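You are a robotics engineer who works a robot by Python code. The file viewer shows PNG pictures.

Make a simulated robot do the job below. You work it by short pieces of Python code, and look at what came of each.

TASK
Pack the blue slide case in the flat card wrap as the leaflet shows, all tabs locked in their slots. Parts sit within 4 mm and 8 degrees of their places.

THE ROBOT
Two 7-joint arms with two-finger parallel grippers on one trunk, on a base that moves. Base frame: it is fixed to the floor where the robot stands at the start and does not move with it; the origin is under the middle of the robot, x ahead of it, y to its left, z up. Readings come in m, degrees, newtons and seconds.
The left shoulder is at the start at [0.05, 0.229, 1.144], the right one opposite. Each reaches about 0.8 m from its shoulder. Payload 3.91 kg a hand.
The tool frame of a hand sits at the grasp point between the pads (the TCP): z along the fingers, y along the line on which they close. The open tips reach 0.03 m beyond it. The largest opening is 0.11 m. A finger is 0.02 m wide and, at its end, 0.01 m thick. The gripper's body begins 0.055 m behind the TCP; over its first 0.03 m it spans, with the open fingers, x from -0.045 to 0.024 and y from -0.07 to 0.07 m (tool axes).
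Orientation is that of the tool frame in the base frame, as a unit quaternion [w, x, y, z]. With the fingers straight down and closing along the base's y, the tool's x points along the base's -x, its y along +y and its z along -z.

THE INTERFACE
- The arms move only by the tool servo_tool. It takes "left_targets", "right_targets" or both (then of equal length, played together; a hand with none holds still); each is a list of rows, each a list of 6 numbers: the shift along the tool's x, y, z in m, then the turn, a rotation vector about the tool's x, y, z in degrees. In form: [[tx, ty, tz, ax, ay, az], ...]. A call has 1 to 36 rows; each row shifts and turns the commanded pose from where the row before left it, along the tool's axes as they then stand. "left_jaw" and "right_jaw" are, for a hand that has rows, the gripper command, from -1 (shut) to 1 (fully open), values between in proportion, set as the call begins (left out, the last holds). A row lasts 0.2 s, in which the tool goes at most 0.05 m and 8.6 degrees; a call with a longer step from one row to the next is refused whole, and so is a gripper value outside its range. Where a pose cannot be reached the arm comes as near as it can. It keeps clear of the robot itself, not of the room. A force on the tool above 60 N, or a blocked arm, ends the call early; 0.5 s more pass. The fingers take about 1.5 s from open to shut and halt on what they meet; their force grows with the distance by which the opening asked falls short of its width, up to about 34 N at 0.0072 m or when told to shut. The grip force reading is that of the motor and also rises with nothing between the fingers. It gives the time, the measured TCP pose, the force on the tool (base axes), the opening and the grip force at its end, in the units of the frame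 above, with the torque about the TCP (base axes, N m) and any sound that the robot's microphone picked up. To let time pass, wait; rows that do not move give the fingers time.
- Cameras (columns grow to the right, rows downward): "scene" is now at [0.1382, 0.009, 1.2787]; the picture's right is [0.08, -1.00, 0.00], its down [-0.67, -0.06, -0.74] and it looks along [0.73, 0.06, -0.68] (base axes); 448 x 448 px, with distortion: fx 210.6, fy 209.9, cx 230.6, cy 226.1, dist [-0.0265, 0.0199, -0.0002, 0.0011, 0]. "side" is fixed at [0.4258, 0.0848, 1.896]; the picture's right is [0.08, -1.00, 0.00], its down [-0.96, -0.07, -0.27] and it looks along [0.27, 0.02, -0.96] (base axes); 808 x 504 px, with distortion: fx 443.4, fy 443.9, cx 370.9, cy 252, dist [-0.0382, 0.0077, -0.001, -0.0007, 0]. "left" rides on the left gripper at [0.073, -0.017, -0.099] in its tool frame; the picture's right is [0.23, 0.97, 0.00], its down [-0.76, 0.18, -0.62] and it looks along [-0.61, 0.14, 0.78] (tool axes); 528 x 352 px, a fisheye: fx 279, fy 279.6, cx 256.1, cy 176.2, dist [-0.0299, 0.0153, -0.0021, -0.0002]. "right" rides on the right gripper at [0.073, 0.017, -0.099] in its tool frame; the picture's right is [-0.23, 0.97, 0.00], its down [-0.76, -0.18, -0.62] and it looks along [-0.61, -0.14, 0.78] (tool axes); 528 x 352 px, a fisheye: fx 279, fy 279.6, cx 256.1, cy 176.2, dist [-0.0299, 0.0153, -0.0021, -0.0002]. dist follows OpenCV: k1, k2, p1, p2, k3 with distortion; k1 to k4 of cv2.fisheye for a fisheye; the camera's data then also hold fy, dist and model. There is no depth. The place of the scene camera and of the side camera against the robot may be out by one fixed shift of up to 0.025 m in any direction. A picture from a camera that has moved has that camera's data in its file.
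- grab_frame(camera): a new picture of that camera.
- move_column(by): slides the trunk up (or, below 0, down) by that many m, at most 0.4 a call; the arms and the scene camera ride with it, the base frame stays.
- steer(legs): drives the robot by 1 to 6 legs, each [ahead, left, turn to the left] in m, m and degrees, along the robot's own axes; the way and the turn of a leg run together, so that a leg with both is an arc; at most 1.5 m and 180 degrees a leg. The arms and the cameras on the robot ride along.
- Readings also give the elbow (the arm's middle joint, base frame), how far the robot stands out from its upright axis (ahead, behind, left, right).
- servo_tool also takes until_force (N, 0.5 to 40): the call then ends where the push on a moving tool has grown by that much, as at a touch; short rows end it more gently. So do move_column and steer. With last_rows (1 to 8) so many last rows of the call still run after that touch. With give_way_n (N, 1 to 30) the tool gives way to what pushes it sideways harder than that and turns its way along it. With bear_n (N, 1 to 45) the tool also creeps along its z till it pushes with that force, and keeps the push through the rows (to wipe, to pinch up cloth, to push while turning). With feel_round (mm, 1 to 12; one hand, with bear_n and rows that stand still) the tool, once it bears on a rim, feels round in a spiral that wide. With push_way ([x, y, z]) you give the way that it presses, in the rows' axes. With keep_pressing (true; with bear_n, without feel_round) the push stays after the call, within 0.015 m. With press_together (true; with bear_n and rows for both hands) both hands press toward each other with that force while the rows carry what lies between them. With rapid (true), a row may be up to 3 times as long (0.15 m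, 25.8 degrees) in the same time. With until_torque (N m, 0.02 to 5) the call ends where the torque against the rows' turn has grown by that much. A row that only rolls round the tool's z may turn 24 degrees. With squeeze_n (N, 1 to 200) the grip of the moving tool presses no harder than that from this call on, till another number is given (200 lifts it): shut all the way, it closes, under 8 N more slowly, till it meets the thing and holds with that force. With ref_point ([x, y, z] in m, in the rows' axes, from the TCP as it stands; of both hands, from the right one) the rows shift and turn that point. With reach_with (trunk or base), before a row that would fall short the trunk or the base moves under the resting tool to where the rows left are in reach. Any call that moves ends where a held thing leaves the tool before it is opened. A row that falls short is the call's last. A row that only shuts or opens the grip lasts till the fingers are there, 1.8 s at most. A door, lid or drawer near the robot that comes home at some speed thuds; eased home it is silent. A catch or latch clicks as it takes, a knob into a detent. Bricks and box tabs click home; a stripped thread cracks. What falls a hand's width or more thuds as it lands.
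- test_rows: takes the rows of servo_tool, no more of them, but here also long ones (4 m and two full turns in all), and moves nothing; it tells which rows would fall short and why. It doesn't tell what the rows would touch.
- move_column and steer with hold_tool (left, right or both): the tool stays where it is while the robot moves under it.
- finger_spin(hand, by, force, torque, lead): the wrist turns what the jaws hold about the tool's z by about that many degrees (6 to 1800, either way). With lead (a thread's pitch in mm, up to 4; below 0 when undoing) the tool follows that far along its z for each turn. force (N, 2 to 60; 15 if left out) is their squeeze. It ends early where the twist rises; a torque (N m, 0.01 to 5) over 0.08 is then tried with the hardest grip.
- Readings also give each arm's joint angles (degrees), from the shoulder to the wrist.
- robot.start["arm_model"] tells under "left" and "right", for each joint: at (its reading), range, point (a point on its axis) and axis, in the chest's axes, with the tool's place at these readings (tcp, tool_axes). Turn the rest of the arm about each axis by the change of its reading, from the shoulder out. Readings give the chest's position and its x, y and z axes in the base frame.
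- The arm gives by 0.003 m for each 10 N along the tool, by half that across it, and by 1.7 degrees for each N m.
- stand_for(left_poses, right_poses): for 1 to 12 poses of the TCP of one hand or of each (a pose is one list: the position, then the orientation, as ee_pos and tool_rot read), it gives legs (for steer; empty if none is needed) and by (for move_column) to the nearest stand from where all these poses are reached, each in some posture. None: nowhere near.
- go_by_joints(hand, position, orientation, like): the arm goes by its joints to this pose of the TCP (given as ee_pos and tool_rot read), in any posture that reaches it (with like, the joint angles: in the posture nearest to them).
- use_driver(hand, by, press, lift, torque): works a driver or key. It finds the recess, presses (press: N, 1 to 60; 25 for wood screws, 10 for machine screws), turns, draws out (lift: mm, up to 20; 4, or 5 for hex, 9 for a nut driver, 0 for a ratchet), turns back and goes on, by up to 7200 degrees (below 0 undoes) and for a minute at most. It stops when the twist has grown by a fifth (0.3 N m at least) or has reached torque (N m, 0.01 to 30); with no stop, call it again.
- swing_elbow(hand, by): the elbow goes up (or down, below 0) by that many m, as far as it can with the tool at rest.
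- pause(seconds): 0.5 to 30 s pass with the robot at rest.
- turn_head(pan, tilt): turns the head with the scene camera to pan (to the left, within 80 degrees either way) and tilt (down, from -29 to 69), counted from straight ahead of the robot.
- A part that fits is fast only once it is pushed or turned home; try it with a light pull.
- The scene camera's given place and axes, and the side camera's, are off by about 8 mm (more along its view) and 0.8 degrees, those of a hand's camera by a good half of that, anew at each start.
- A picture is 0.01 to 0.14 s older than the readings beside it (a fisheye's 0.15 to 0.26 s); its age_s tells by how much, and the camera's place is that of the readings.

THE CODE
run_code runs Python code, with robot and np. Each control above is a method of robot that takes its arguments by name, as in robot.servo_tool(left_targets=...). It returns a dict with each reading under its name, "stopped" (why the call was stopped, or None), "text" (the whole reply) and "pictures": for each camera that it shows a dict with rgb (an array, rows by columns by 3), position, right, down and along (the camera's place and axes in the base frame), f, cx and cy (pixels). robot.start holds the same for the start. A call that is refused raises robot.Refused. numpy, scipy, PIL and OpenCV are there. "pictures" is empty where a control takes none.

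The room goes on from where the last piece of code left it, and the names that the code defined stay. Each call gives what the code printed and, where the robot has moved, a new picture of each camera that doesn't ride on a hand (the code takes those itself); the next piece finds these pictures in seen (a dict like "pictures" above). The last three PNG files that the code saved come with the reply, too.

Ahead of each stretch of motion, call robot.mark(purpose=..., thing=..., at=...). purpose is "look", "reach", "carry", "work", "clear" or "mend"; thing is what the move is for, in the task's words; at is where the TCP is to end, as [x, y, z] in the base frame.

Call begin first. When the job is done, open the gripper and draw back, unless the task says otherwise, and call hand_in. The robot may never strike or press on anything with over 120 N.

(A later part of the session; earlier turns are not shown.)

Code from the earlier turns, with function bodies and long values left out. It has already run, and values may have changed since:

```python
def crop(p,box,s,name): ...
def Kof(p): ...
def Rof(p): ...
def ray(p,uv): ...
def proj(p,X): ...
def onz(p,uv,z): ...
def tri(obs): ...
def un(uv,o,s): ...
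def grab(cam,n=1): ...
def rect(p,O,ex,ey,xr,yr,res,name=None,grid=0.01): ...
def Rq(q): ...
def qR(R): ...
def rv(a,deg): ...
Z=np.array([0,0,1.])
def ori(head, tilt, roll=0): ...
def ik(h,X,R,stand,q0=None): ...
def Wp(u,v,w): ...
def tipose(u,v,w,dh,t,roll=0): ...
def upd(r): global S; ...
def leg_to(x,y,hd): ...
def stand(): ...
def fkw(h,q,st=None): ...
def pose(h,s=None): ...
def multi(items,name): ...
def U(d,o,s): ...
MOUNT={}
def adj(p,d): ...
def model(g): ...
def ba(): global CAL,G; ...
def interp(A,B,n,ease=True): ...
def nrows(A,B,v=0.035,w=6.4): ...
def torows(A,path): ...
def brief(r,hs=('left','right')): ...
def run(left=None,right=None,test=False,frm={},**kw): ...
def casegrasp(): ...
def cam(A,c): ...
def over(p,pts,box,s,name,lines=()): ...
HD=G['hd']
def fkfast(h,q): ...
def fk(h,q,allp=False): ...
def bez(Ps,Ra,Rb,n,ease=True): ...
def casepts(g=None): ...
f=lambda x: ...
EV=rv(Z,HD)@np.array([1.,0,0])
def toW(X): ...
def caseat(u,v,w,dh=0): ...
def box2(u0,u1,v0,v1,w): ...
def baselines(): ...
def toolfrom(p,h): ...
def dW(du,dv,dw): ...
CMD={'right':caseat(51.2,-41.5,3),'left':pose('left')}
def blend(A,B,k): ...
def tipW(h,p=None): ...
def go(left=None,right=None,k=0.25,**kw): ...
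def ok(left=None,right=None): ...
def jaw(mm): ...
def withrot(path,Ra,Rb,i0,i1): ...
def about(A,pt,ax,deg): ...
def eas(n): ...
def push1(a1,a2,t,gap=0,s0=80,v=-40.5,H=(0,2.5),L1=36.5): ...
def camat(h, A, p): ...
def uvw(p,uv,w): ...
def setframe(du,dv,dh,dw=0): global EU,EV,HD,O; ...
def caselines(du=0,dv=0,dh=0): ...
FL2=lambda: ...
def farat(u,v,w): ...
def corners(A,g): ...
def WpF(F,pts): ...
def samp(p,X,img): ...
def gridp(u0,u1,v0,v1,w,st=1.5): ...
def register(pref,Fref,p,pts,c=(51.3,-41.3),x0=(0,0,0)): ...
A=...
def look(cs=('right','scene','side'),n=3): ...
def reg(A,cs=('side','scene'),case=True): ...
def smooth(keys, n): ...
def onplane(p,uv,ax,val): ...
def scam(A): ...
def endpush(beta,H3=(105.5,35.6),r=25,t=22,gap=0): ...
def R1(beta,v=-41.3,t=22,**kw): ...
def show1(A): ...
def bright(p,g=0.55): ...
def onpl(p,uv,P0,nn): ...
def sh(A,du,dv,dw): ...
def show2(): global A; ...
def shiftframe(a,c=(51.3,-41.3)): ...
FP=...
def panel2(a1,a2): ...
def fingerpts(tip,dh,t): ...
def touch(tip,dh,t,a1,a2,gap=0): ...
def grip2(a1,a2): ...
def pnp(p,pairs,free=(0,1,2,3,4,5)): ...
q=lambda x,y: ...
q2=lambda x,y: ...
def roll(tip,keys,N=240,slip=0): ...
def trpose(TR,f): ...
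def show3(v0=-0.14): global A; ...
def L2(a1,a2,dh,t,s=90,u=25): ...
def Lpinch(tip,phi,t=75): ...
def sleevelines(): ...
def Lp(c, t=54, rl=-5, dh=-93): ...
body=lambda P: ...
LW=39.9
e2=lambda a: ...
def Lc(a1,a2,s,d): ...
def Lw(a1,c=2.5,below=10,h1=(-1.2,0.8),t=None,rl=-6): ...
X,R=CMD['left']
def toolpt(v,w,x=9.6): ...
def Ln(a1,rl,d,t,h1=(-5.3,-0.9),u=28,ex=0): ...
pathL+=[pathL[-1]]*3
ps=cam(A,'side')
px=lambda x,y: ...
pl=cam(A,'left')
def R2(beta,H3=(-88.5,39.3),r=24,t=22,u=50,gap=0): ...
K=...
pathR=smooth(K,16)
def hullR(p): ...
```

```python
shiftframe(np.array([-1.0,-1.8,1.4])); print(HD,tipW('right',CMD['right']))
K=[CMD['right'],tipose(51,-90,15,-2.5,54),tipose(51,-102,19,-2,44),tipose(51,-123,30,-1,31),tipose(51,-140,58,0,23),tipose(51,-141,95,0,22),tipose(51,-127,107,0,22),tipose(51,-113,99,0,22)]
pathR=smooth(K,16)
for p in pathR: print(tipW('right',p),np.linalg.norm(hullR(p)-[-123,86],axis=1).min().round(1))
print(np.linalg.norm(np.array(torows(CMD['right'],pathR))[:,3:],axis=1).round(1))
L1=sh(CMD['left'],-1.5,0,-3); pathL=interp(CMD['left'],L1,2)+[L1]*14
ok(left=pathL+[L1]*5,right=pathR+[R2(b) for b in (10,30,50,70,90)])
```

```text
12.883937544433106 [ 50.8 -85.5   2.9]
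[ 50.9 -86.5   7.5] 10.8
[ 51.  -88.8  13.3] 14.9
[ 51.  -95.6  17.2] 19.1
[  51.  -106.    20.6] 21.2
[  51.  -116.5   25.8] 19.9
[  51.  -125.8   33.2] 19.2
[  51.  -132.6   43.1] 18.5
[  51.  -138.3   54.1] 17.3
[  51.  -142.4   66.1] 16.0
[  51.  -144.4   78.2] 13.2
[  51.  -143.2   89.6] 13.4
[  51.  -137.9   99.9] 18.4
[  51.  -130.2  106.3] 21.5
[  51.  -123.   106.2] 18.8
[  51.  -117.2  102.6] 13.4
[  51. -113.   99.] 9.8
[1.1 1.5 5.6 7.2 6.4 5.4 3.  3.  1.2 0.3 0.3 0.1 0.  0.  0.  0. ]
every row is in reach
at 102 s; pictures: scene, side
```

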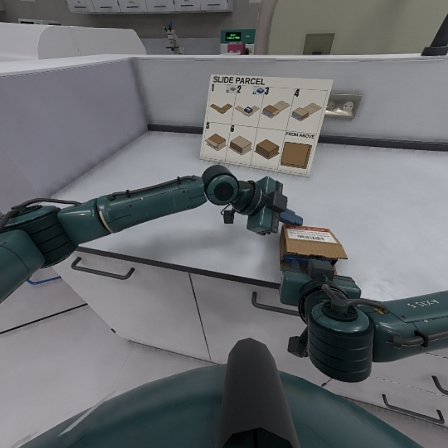

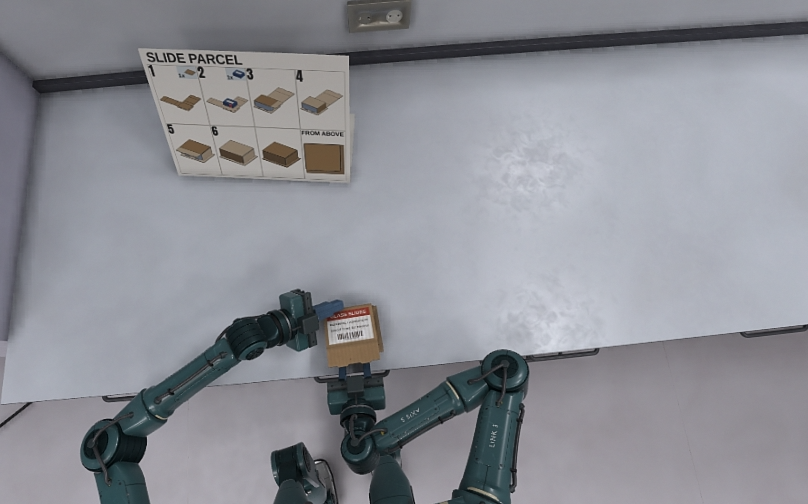

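```python
robot.mark(purpose='reach',thing='end of the second flap',at=pathR[-1][0].tolist())
r=go(left=pathL,right=pathR,k=0.0)
def show4(v0=-0.135):
    global A
    A=look(('left','right','scene','side'),5)
    rect(bright(cam(A,'left'),0.7),Wp(0,0,0),EV,Z,(v0,v0+0.15),(-0.01,0.08),0.00011,'a.png')
    over(bright(cam(A,'right'),0.7),[],(60,0,460,300),3.2,'b.png',baselines())
    over(cam(A,'side'),[],(290,270,420,385),8,'c.png',baselines())
show4()
```

```text
t 105.9 stopped: None ["left joints allow a turn about the tool's z of: [120.0, -250.0]", "right joints allow a turn about the tool's z of: [80.0, -270.0]"]
  left [0.5554, 0.1795, 0.9592] F [2.9, 2.5, 12.6] T [-0.27, -0.08, 0.06] gap 0.0002 23.7 q [68.8, 21.6, -76.8, 92.7, 81.3, -39.5, -47.7]
  right [0.4384, 0.1148, 1.0273] F [0.6, -0.1, -0.4] T [-0.01, -0.01, 0.0] gap 0.0361 0.0 q [96.6, 40.8, -82.7, 133.9, 79.6, -98.1, 96.3]
  err left [1.7 2.4 8.2] [-1.01 -0.66  0.05]
  err right [-1.9  1.2  1.2] [ 0.25 -0.13 -0.27]
  tip left [36.2 10.9 43.5]
  tip right [  49.5 -114.5  100.2]
at 106 s; pictures: scene, side, a.png, b.png, c.png
```

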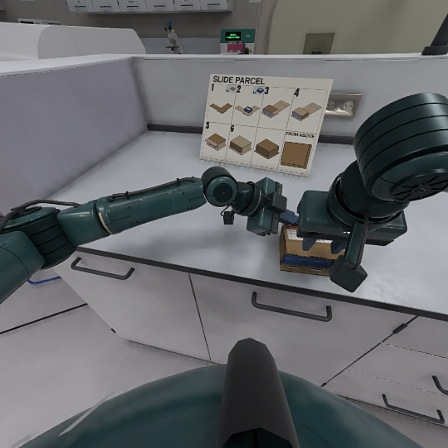

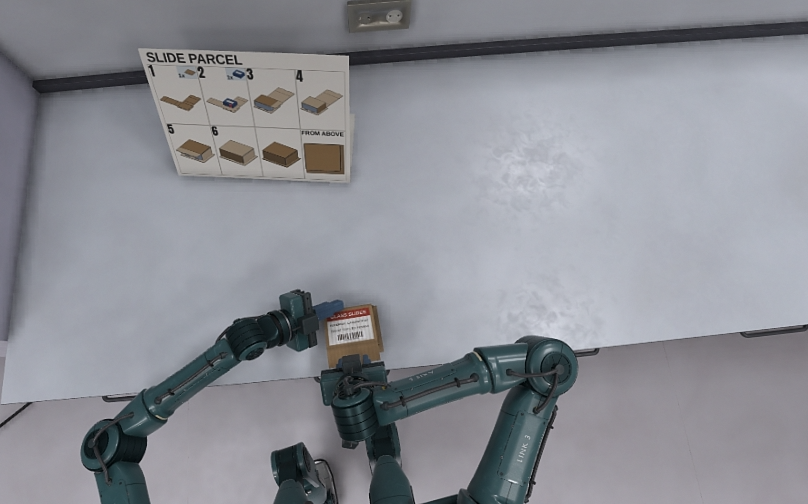

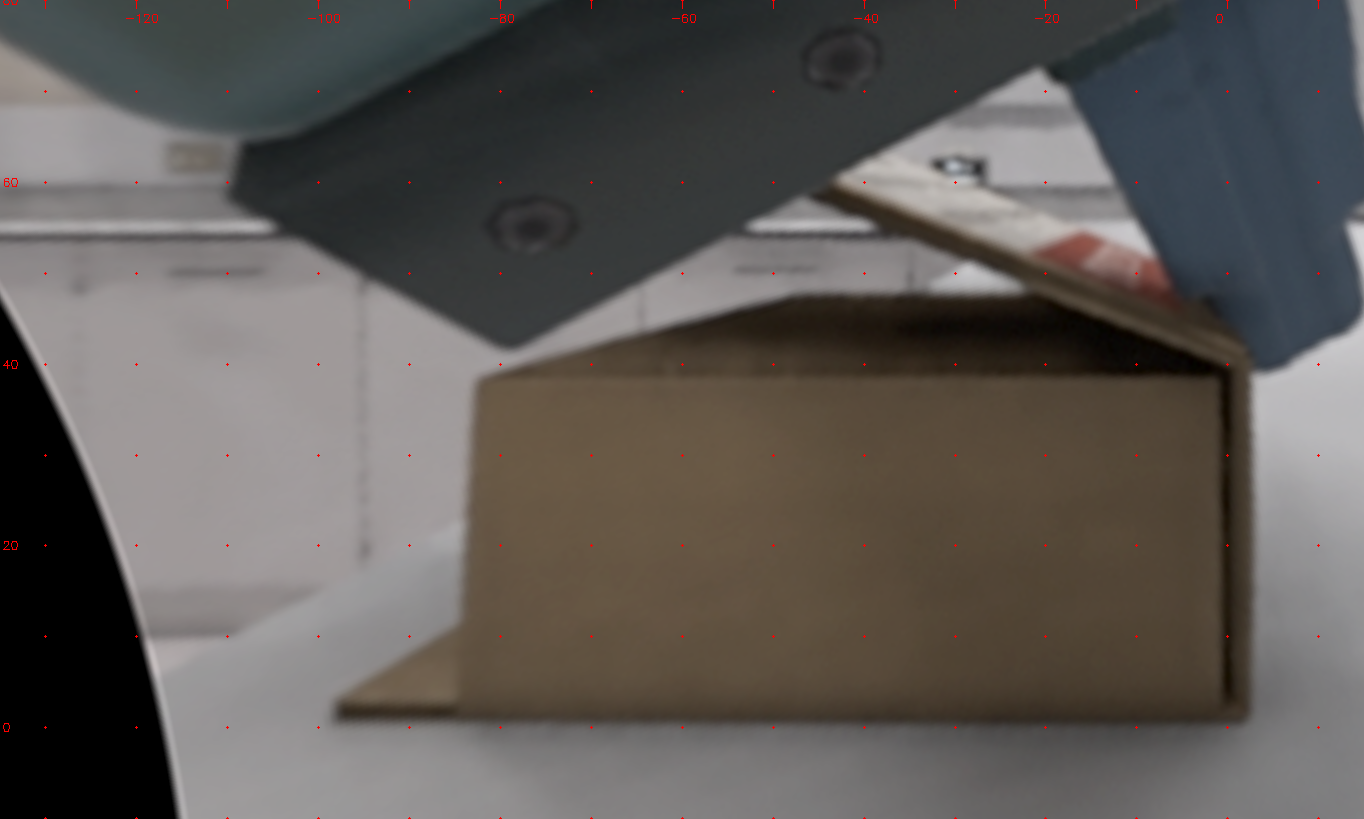

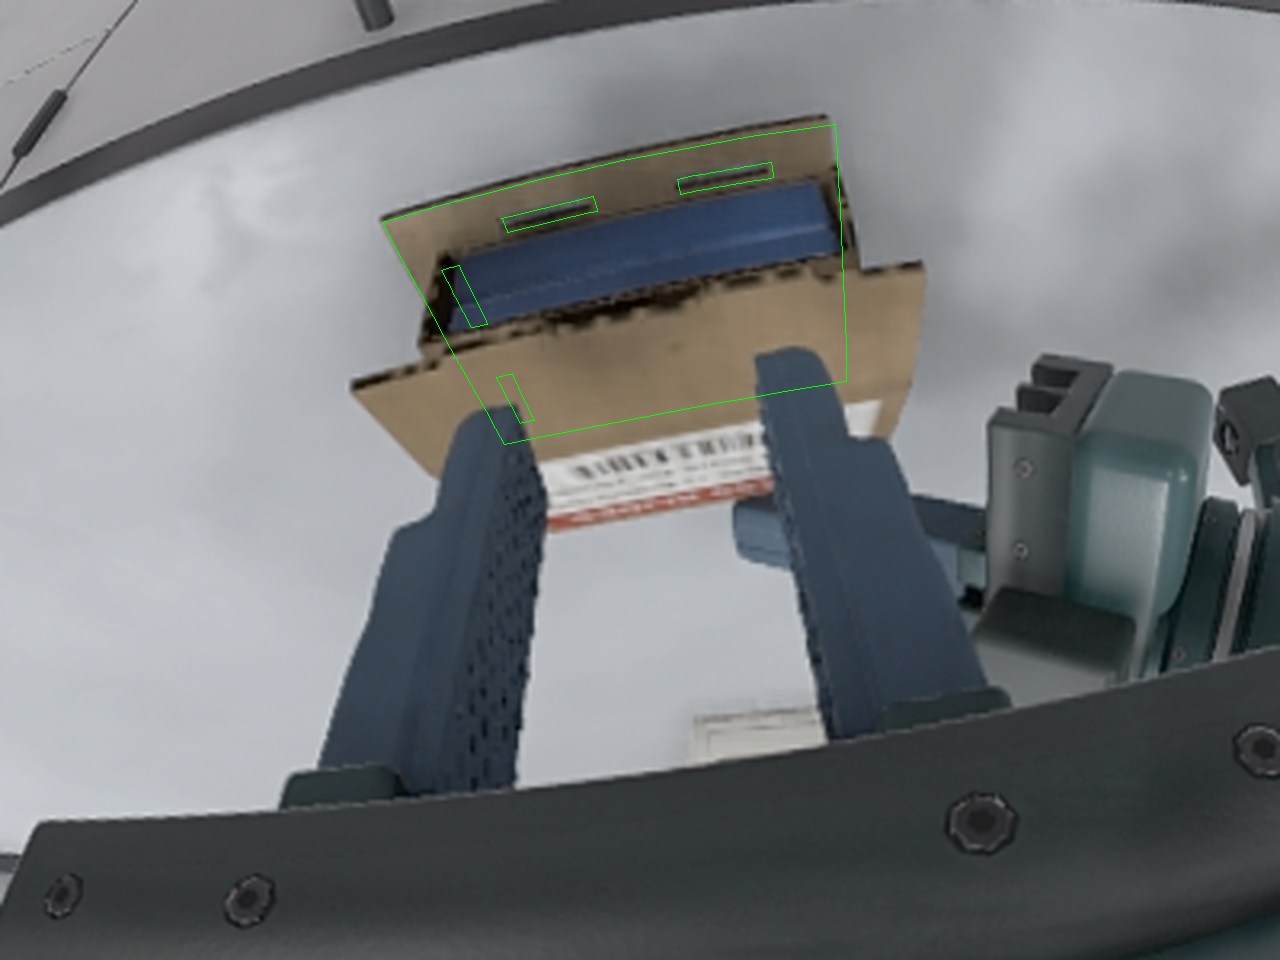

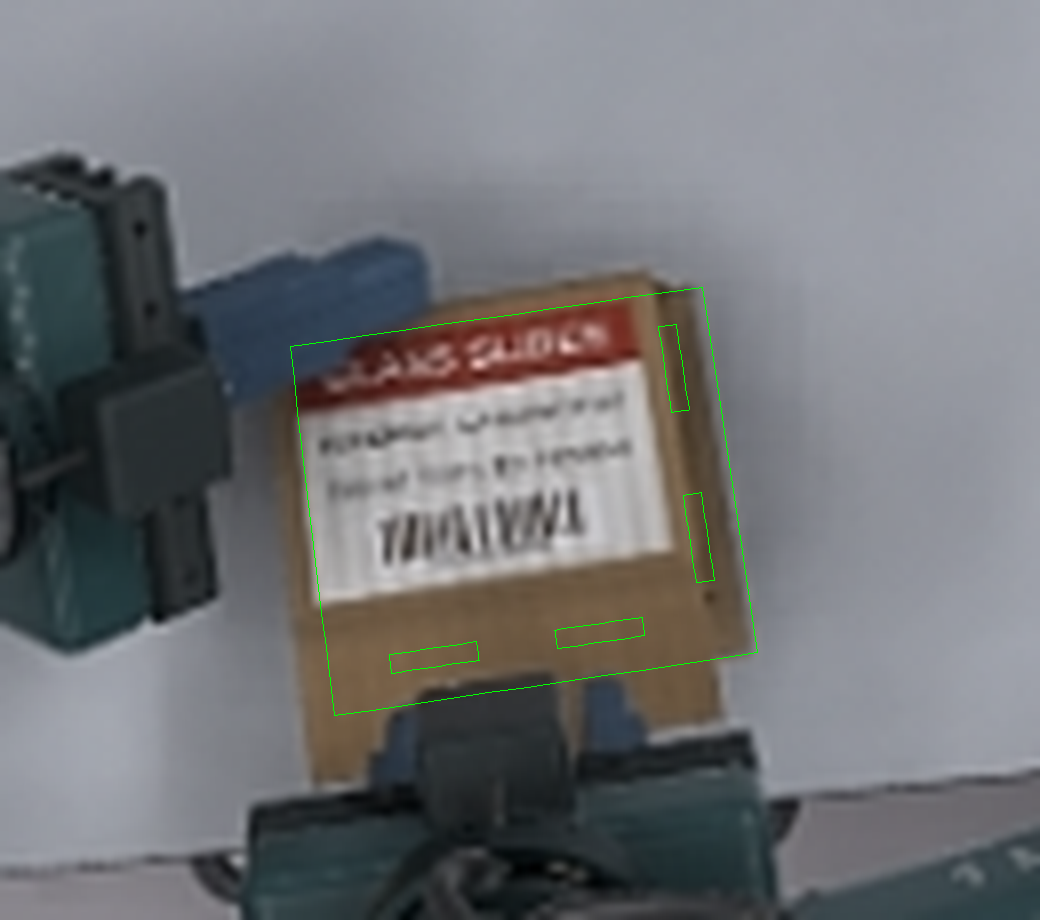

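```python
H2=np.array([1.5,40.2]); rr=23
pathR=[R2(-10,H2+88*e2(155.5),rr,u=51,gap=12)]
for ph,a3,g in ((157,15,5),(163,18,4),(169,21,3),(175,24,1),(179,28,0)): pathR.append(R2(ph+a3-180,H2+88*e2(ph),rr,u=51,gap=g))
for b,l in ((36,0),(44,0),(51,0.5),(57,1.8),(62,3),(65,3.8)): pathR.append(R2(b,(-86.3,39.3+l),rr,u=51))
pathR+=[pathR[-1]]*2
for p in pathR: print(tipW('right',p),corners(p,36)[1])
if ok(right=pathR):
    robot.mark(purpose='work',thing='end of the second flap',at=pathR[-1][0].tolist())
    r=go(right=pathR,k=0.0,until_force=14)
    brief(r,['left']); show4()
```

```text
[  51.  -107.9   89.9] [ 79.  -99.   93.5]
[  51.  -110.3   80.1] [  79.  -101.4   83.7]
[  51.  -114.6   66.9] [  79.  -105.7   70.5]
[  51.  -117.1   53.3] [  79.  -108.2   56.9]
[  51.  -117.5   38.7] [  79.  -108.6   42.3]
[  51.  -116.3   28.6] [  79.  -107.4   32.2]
[  51.  -114.4   23. ] [  79.  -105.5   26.6]
[  51.  -112.4   20.4] [  79.  -103.5   24. ]
[  51.  -110.5   19. ] [  79.  -101.6   22.6]
[  51.  -108.6   18.8] [ 79.  -99.7  22.4]
[  51.  -106.9   18.9] [ 79.  -98.   22.5]
[  51.  -105.8   19.1] [ 79.  -96.9  22.7]
[  51.  -105.8   19.1] [ 79.  -96.9  22.7]
[  51.  -105.8   19.1] [ 79.  -96.9  22.7]
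every row is in reach
t 110.6 stopped: None ["right joints allow a turn about the tool's z of: [90.0, -280.0]"]
  right [0.4439, 0.1151, 0.9471] F [-5.0, -2.6, 1.5] T [-0.04, 0.09, 0.03] gap 0.0355 0.0 q [87.1, 41.3, -91.7, 134.2, 64.4, -92.1, 97.5]
  err right [-3.4 -0.1  0.9] [ 0.22  0.09 -0.26]
  tip right [  50.5 -109.2   20. ]
t 110.6 stopped: None ["right joints allow a turn about the tool's z of: [90.0, -280.0]"]
  left [0.5564, 0.1782, 0.9584] F [4.2, 1.7, 11.8] T [-0.26, -0.12, 0.11] gap 0.0002 23.8 q [68.6, 21.6, -76.9, 92.5, 81.2, -39.4, -47.8]
at 111 s; pictures: scene, side, a.png, b.png, c.png
```

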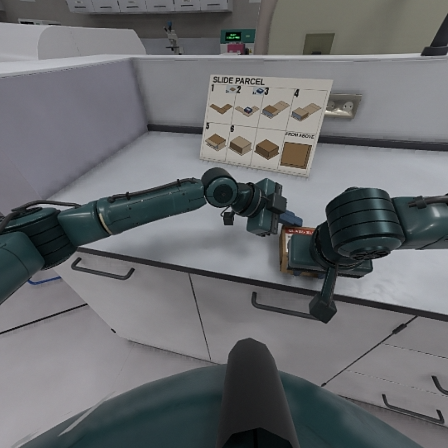

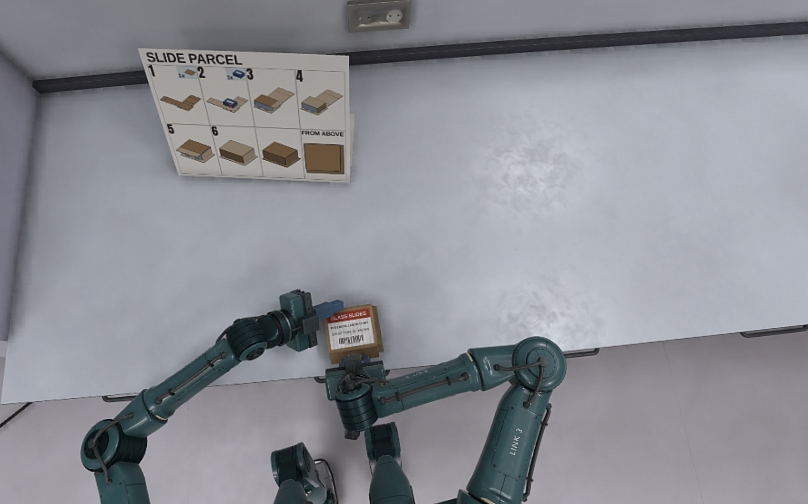

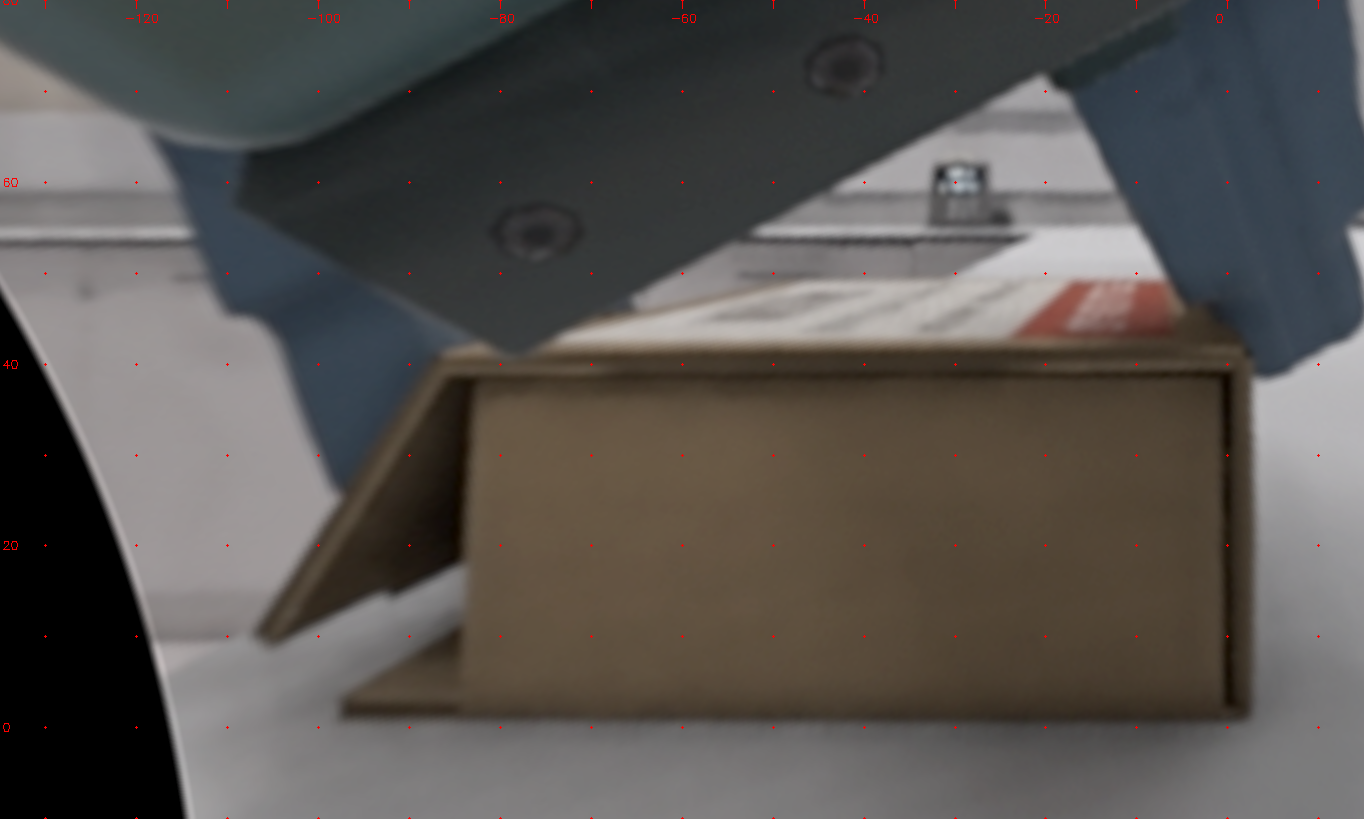

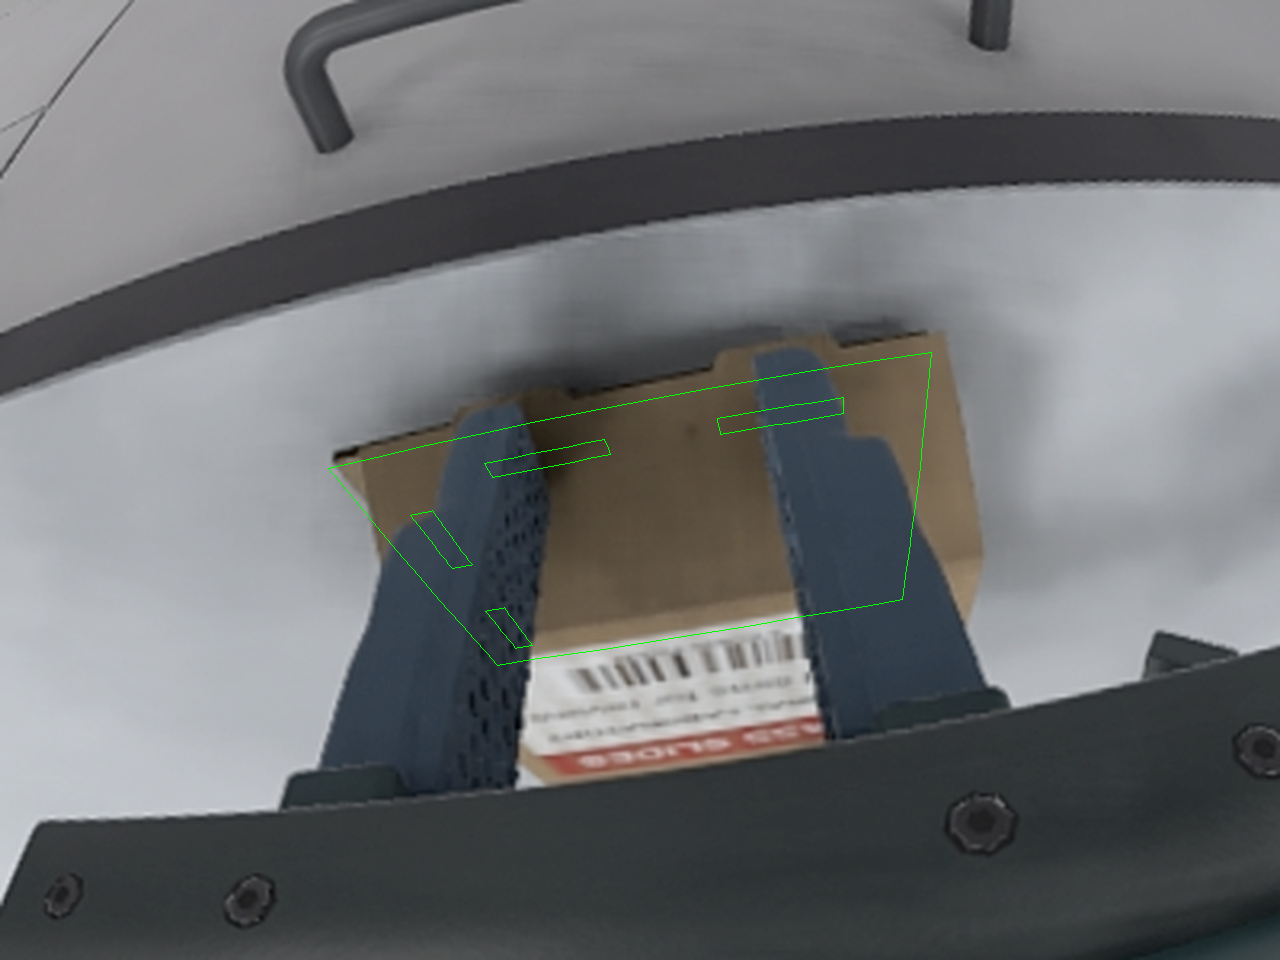

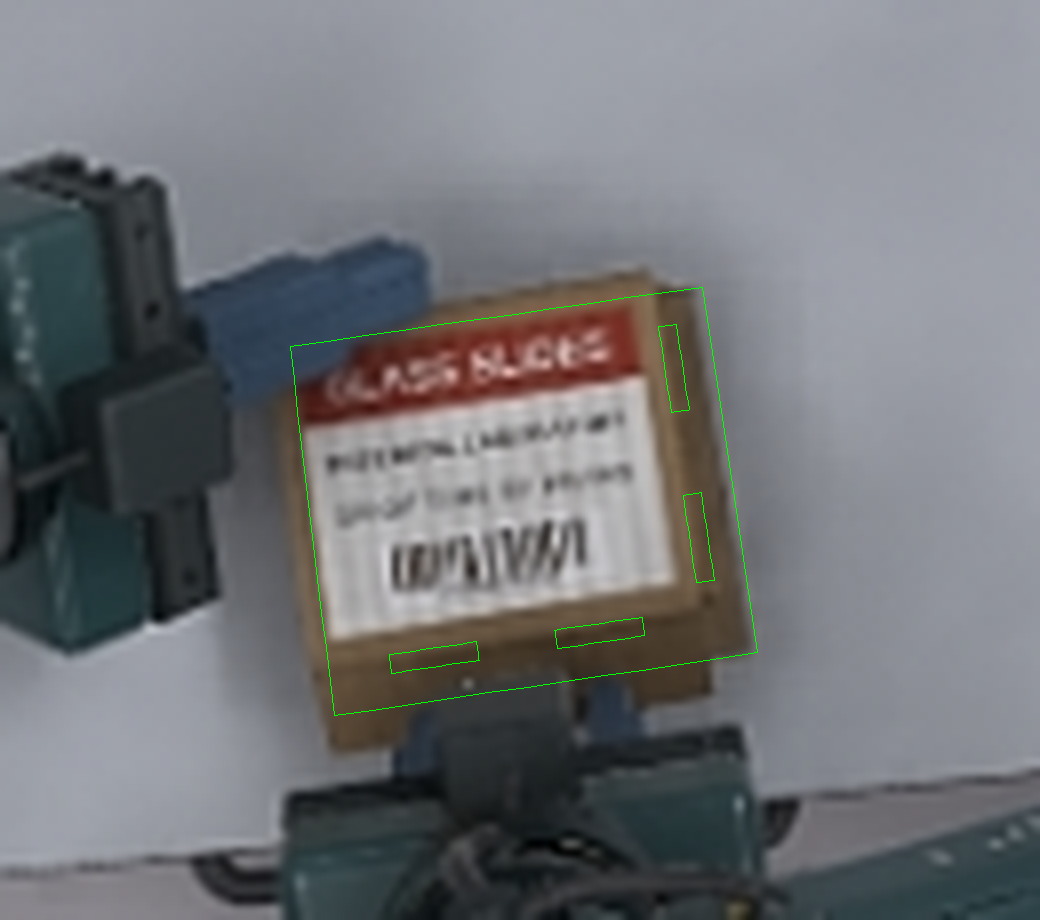

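```python
pathR=interp(CMD['right'],sh(CMD['right'],0,10.3,0),6); pathR+=[pathR[-1]]*2
robot.mark(purpose='work',thing='end of the second flap',at=pathR[-1][0].tolist())
r=go(right=pathR,k=0.0,until_force=8)
brief(r,['left']); show4()
```

```text
t 112.5 stopped: stopped in row 7 (right hand): the force on the tool changed by as much as was asked; the commanded pose now lies on the row's line, as far along as the tool got ["right joints allow a turn about the tool's z of: [80.0, -280.0]", "stopped in row 7 (right hand): the force on the tool changed by as much as was asked; the commanded pose now lies on the row's line, as far along as the tool got"]
  right [0.449, 0.116, 0.9475] F [-3.1, -1.7, 2.7] T [-0.01, 0.08, 0.07] gap 0.0358 0.1 q [87.0, 41.5, -91.3, 132.9, 65.1, -91.5, 95.8]
  err right [-8.3 -1.5  1.3] [ 0.07  0.91 -0.57]
  tip right [  50.6 -104.4   20.2]
t 112.5 stopped: stopped in row 7 (right hand): the force on the tool changed by as much as was asked; the commanded pose now lies on the row's line, as far along as the tool got ["right joints allow a turn about the tool's z of: [80.0, -280.0]", "stopped in row 7 (right hand): the force on the tool changed by as much as was asked; the commanded pose now lies on the row's line, as far along as the tool got"]
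  left [0.5575, 0.179, 0.9599] F [2.1, 0.5, 1.7] T [-0.1, -0.03, 0.07] gap 0.0002 23.6 q [68.5, 21.6, -76.7, 92.5, 80.6, -39.0, -47.5]
at 112 s; pictures: scene, side, a.png, b.png, c.png
```

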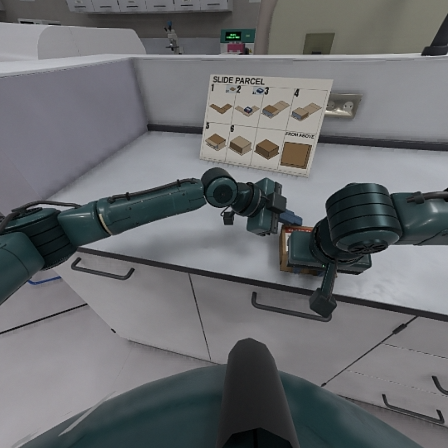

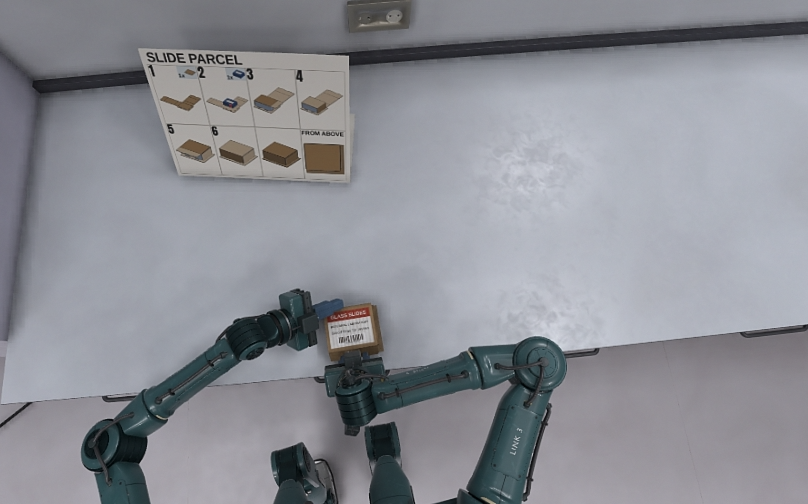

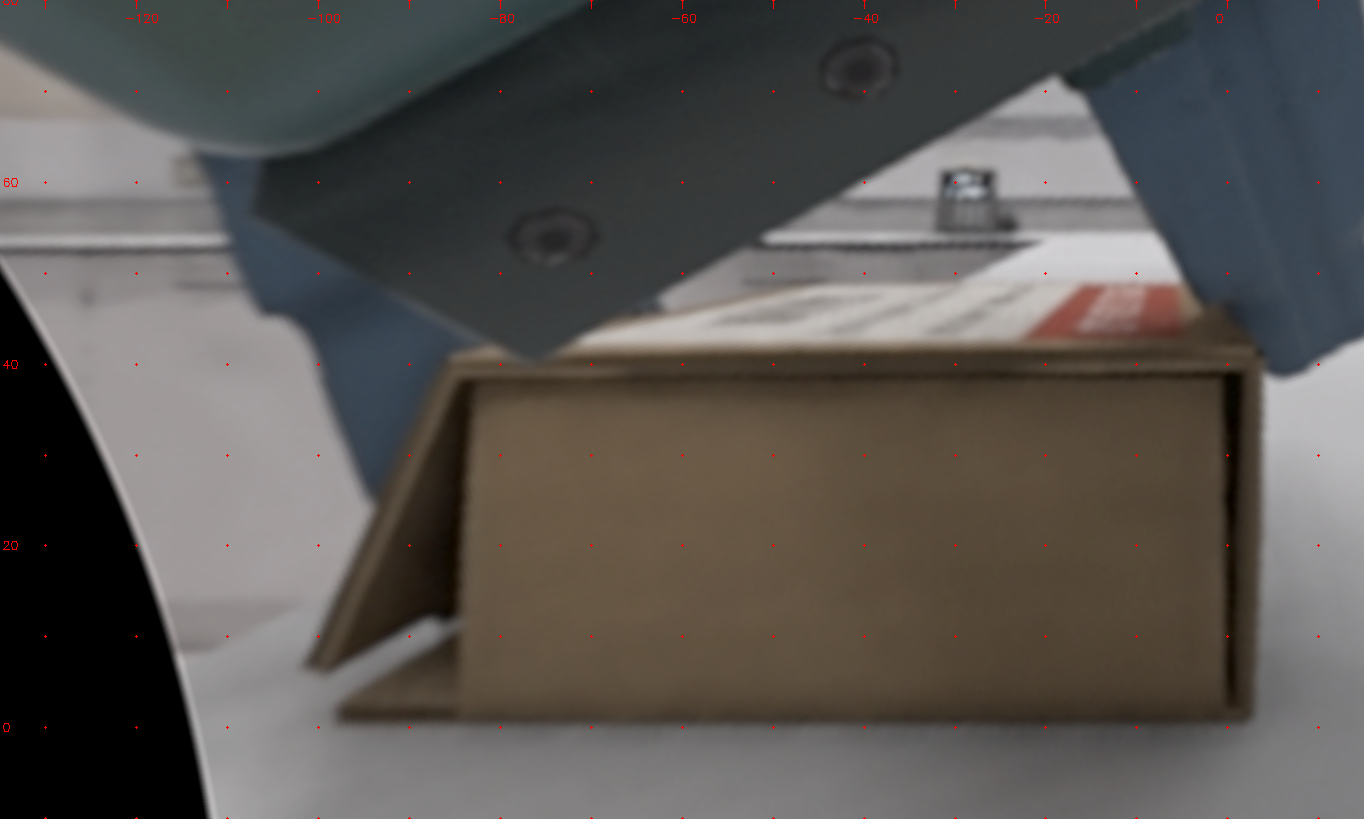

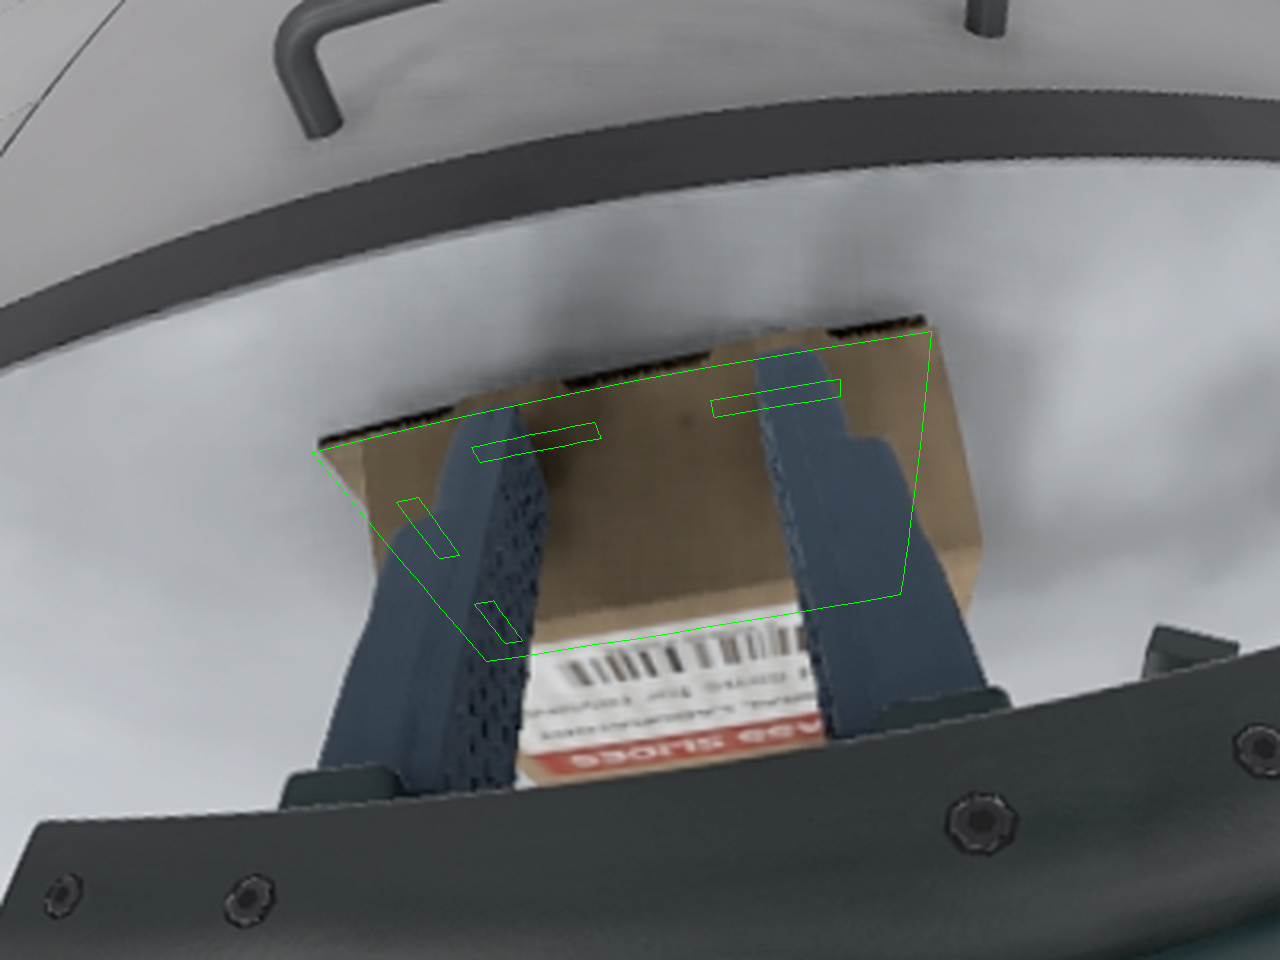

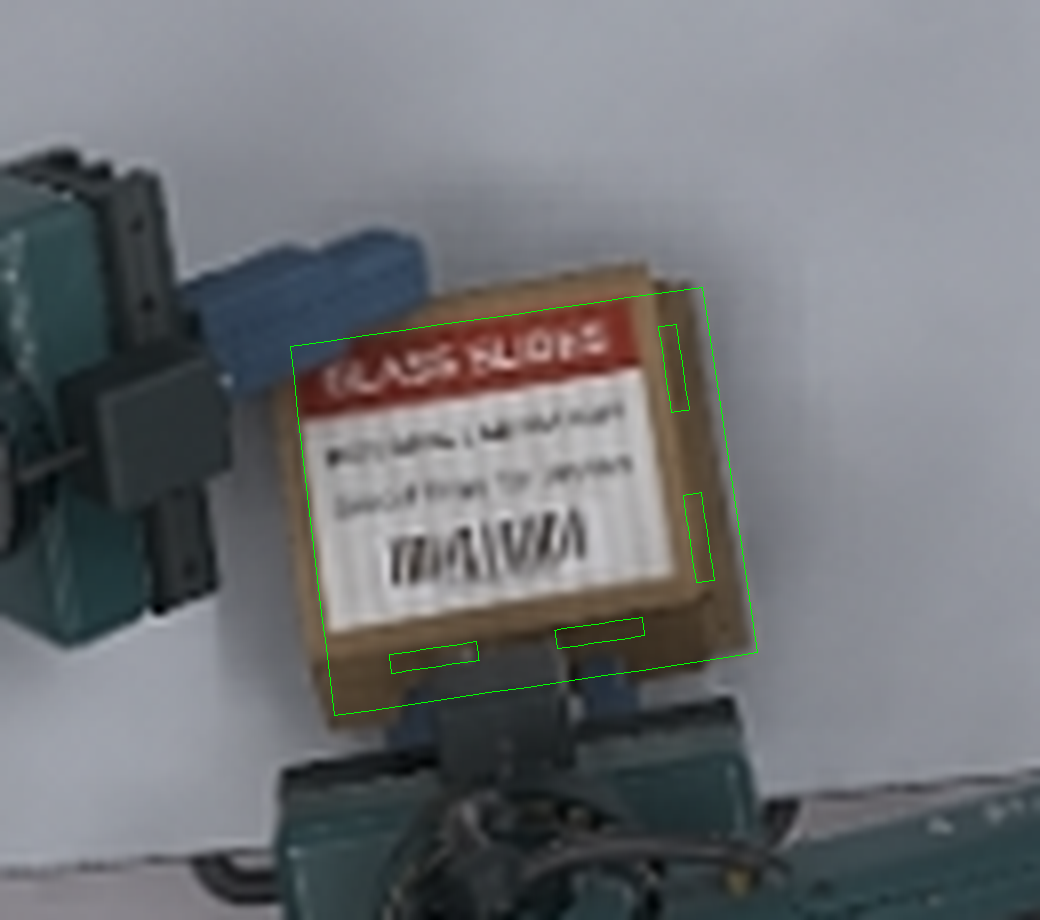

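```python
L0,R0=CMD['left'],CMD['right']
dl=[(0.3,-2),(0.5,-4),(0.5,-5),(0.5,-5),(0.5,-5),(0.5,-5),(0,-5),(-1,-5),(-2,-5),(-2.7,-5),(-2.7,-5),(-2.7,-5)]
dr=[(-1.1,-2.5),(-2.7,-6),(-3.7,-8.7),(-2.6,-8.7),(-0.8,-7.3),(1,-6.2),(2.8,-5.5),(4.3,-5.2),(5.3,-5.2),(5.8,-5.2),(5.8,-5.2),(5.8,-5.2)]
pathL=[sh(L0,0,*d) for d in dl]; pathR=[sh(R0,0,*d) for d in dr]
if ok(pathL,pathR):
    robot.mark(purpose='work',thing='tabs of the second flap',at=pathR[-1][0].tolist())
    r=go(left=pathL,right=pathR,k=0.0); show4()
```

```text
every row is in reach
t 114.9 stopped: None ["left joints allow a turn about the tool's z of: [120.0, -250.0]", "right joints allow a turn about the tool's z of: [90.0, -280.0]"]
  left [0.5581, 0.1799, 0.9566] F [10.8, 0.9, 6.3] T [-0.1, -0.21, 0.31] gap 0.0002 24.0 q [68.0, 21.7, -76.8, 92.6, 79.2, -38.2, -46.8]
  right [0.4509, 0.1167, 0.9429] F [-15.2, -3.8, 5.9] T [0.02, 0.3, 0.11] gap 0.0358 0.1 q [86.3, 41.5, -91.4, 132.2, 64.9, -90.9, 94.7]
  err left [ 7.   3.4 10.6] [-2.28 -0.63  0.07]
  err right [-3.8 -0.6  0.6] [-0.22  0.46 -0.29]
  tip left [36.4 14.3 41.2]
  tip right [  50.3 -102.6   15.5]
at 115 s; pictures: scene, side, a.png, b.png, c.png
```

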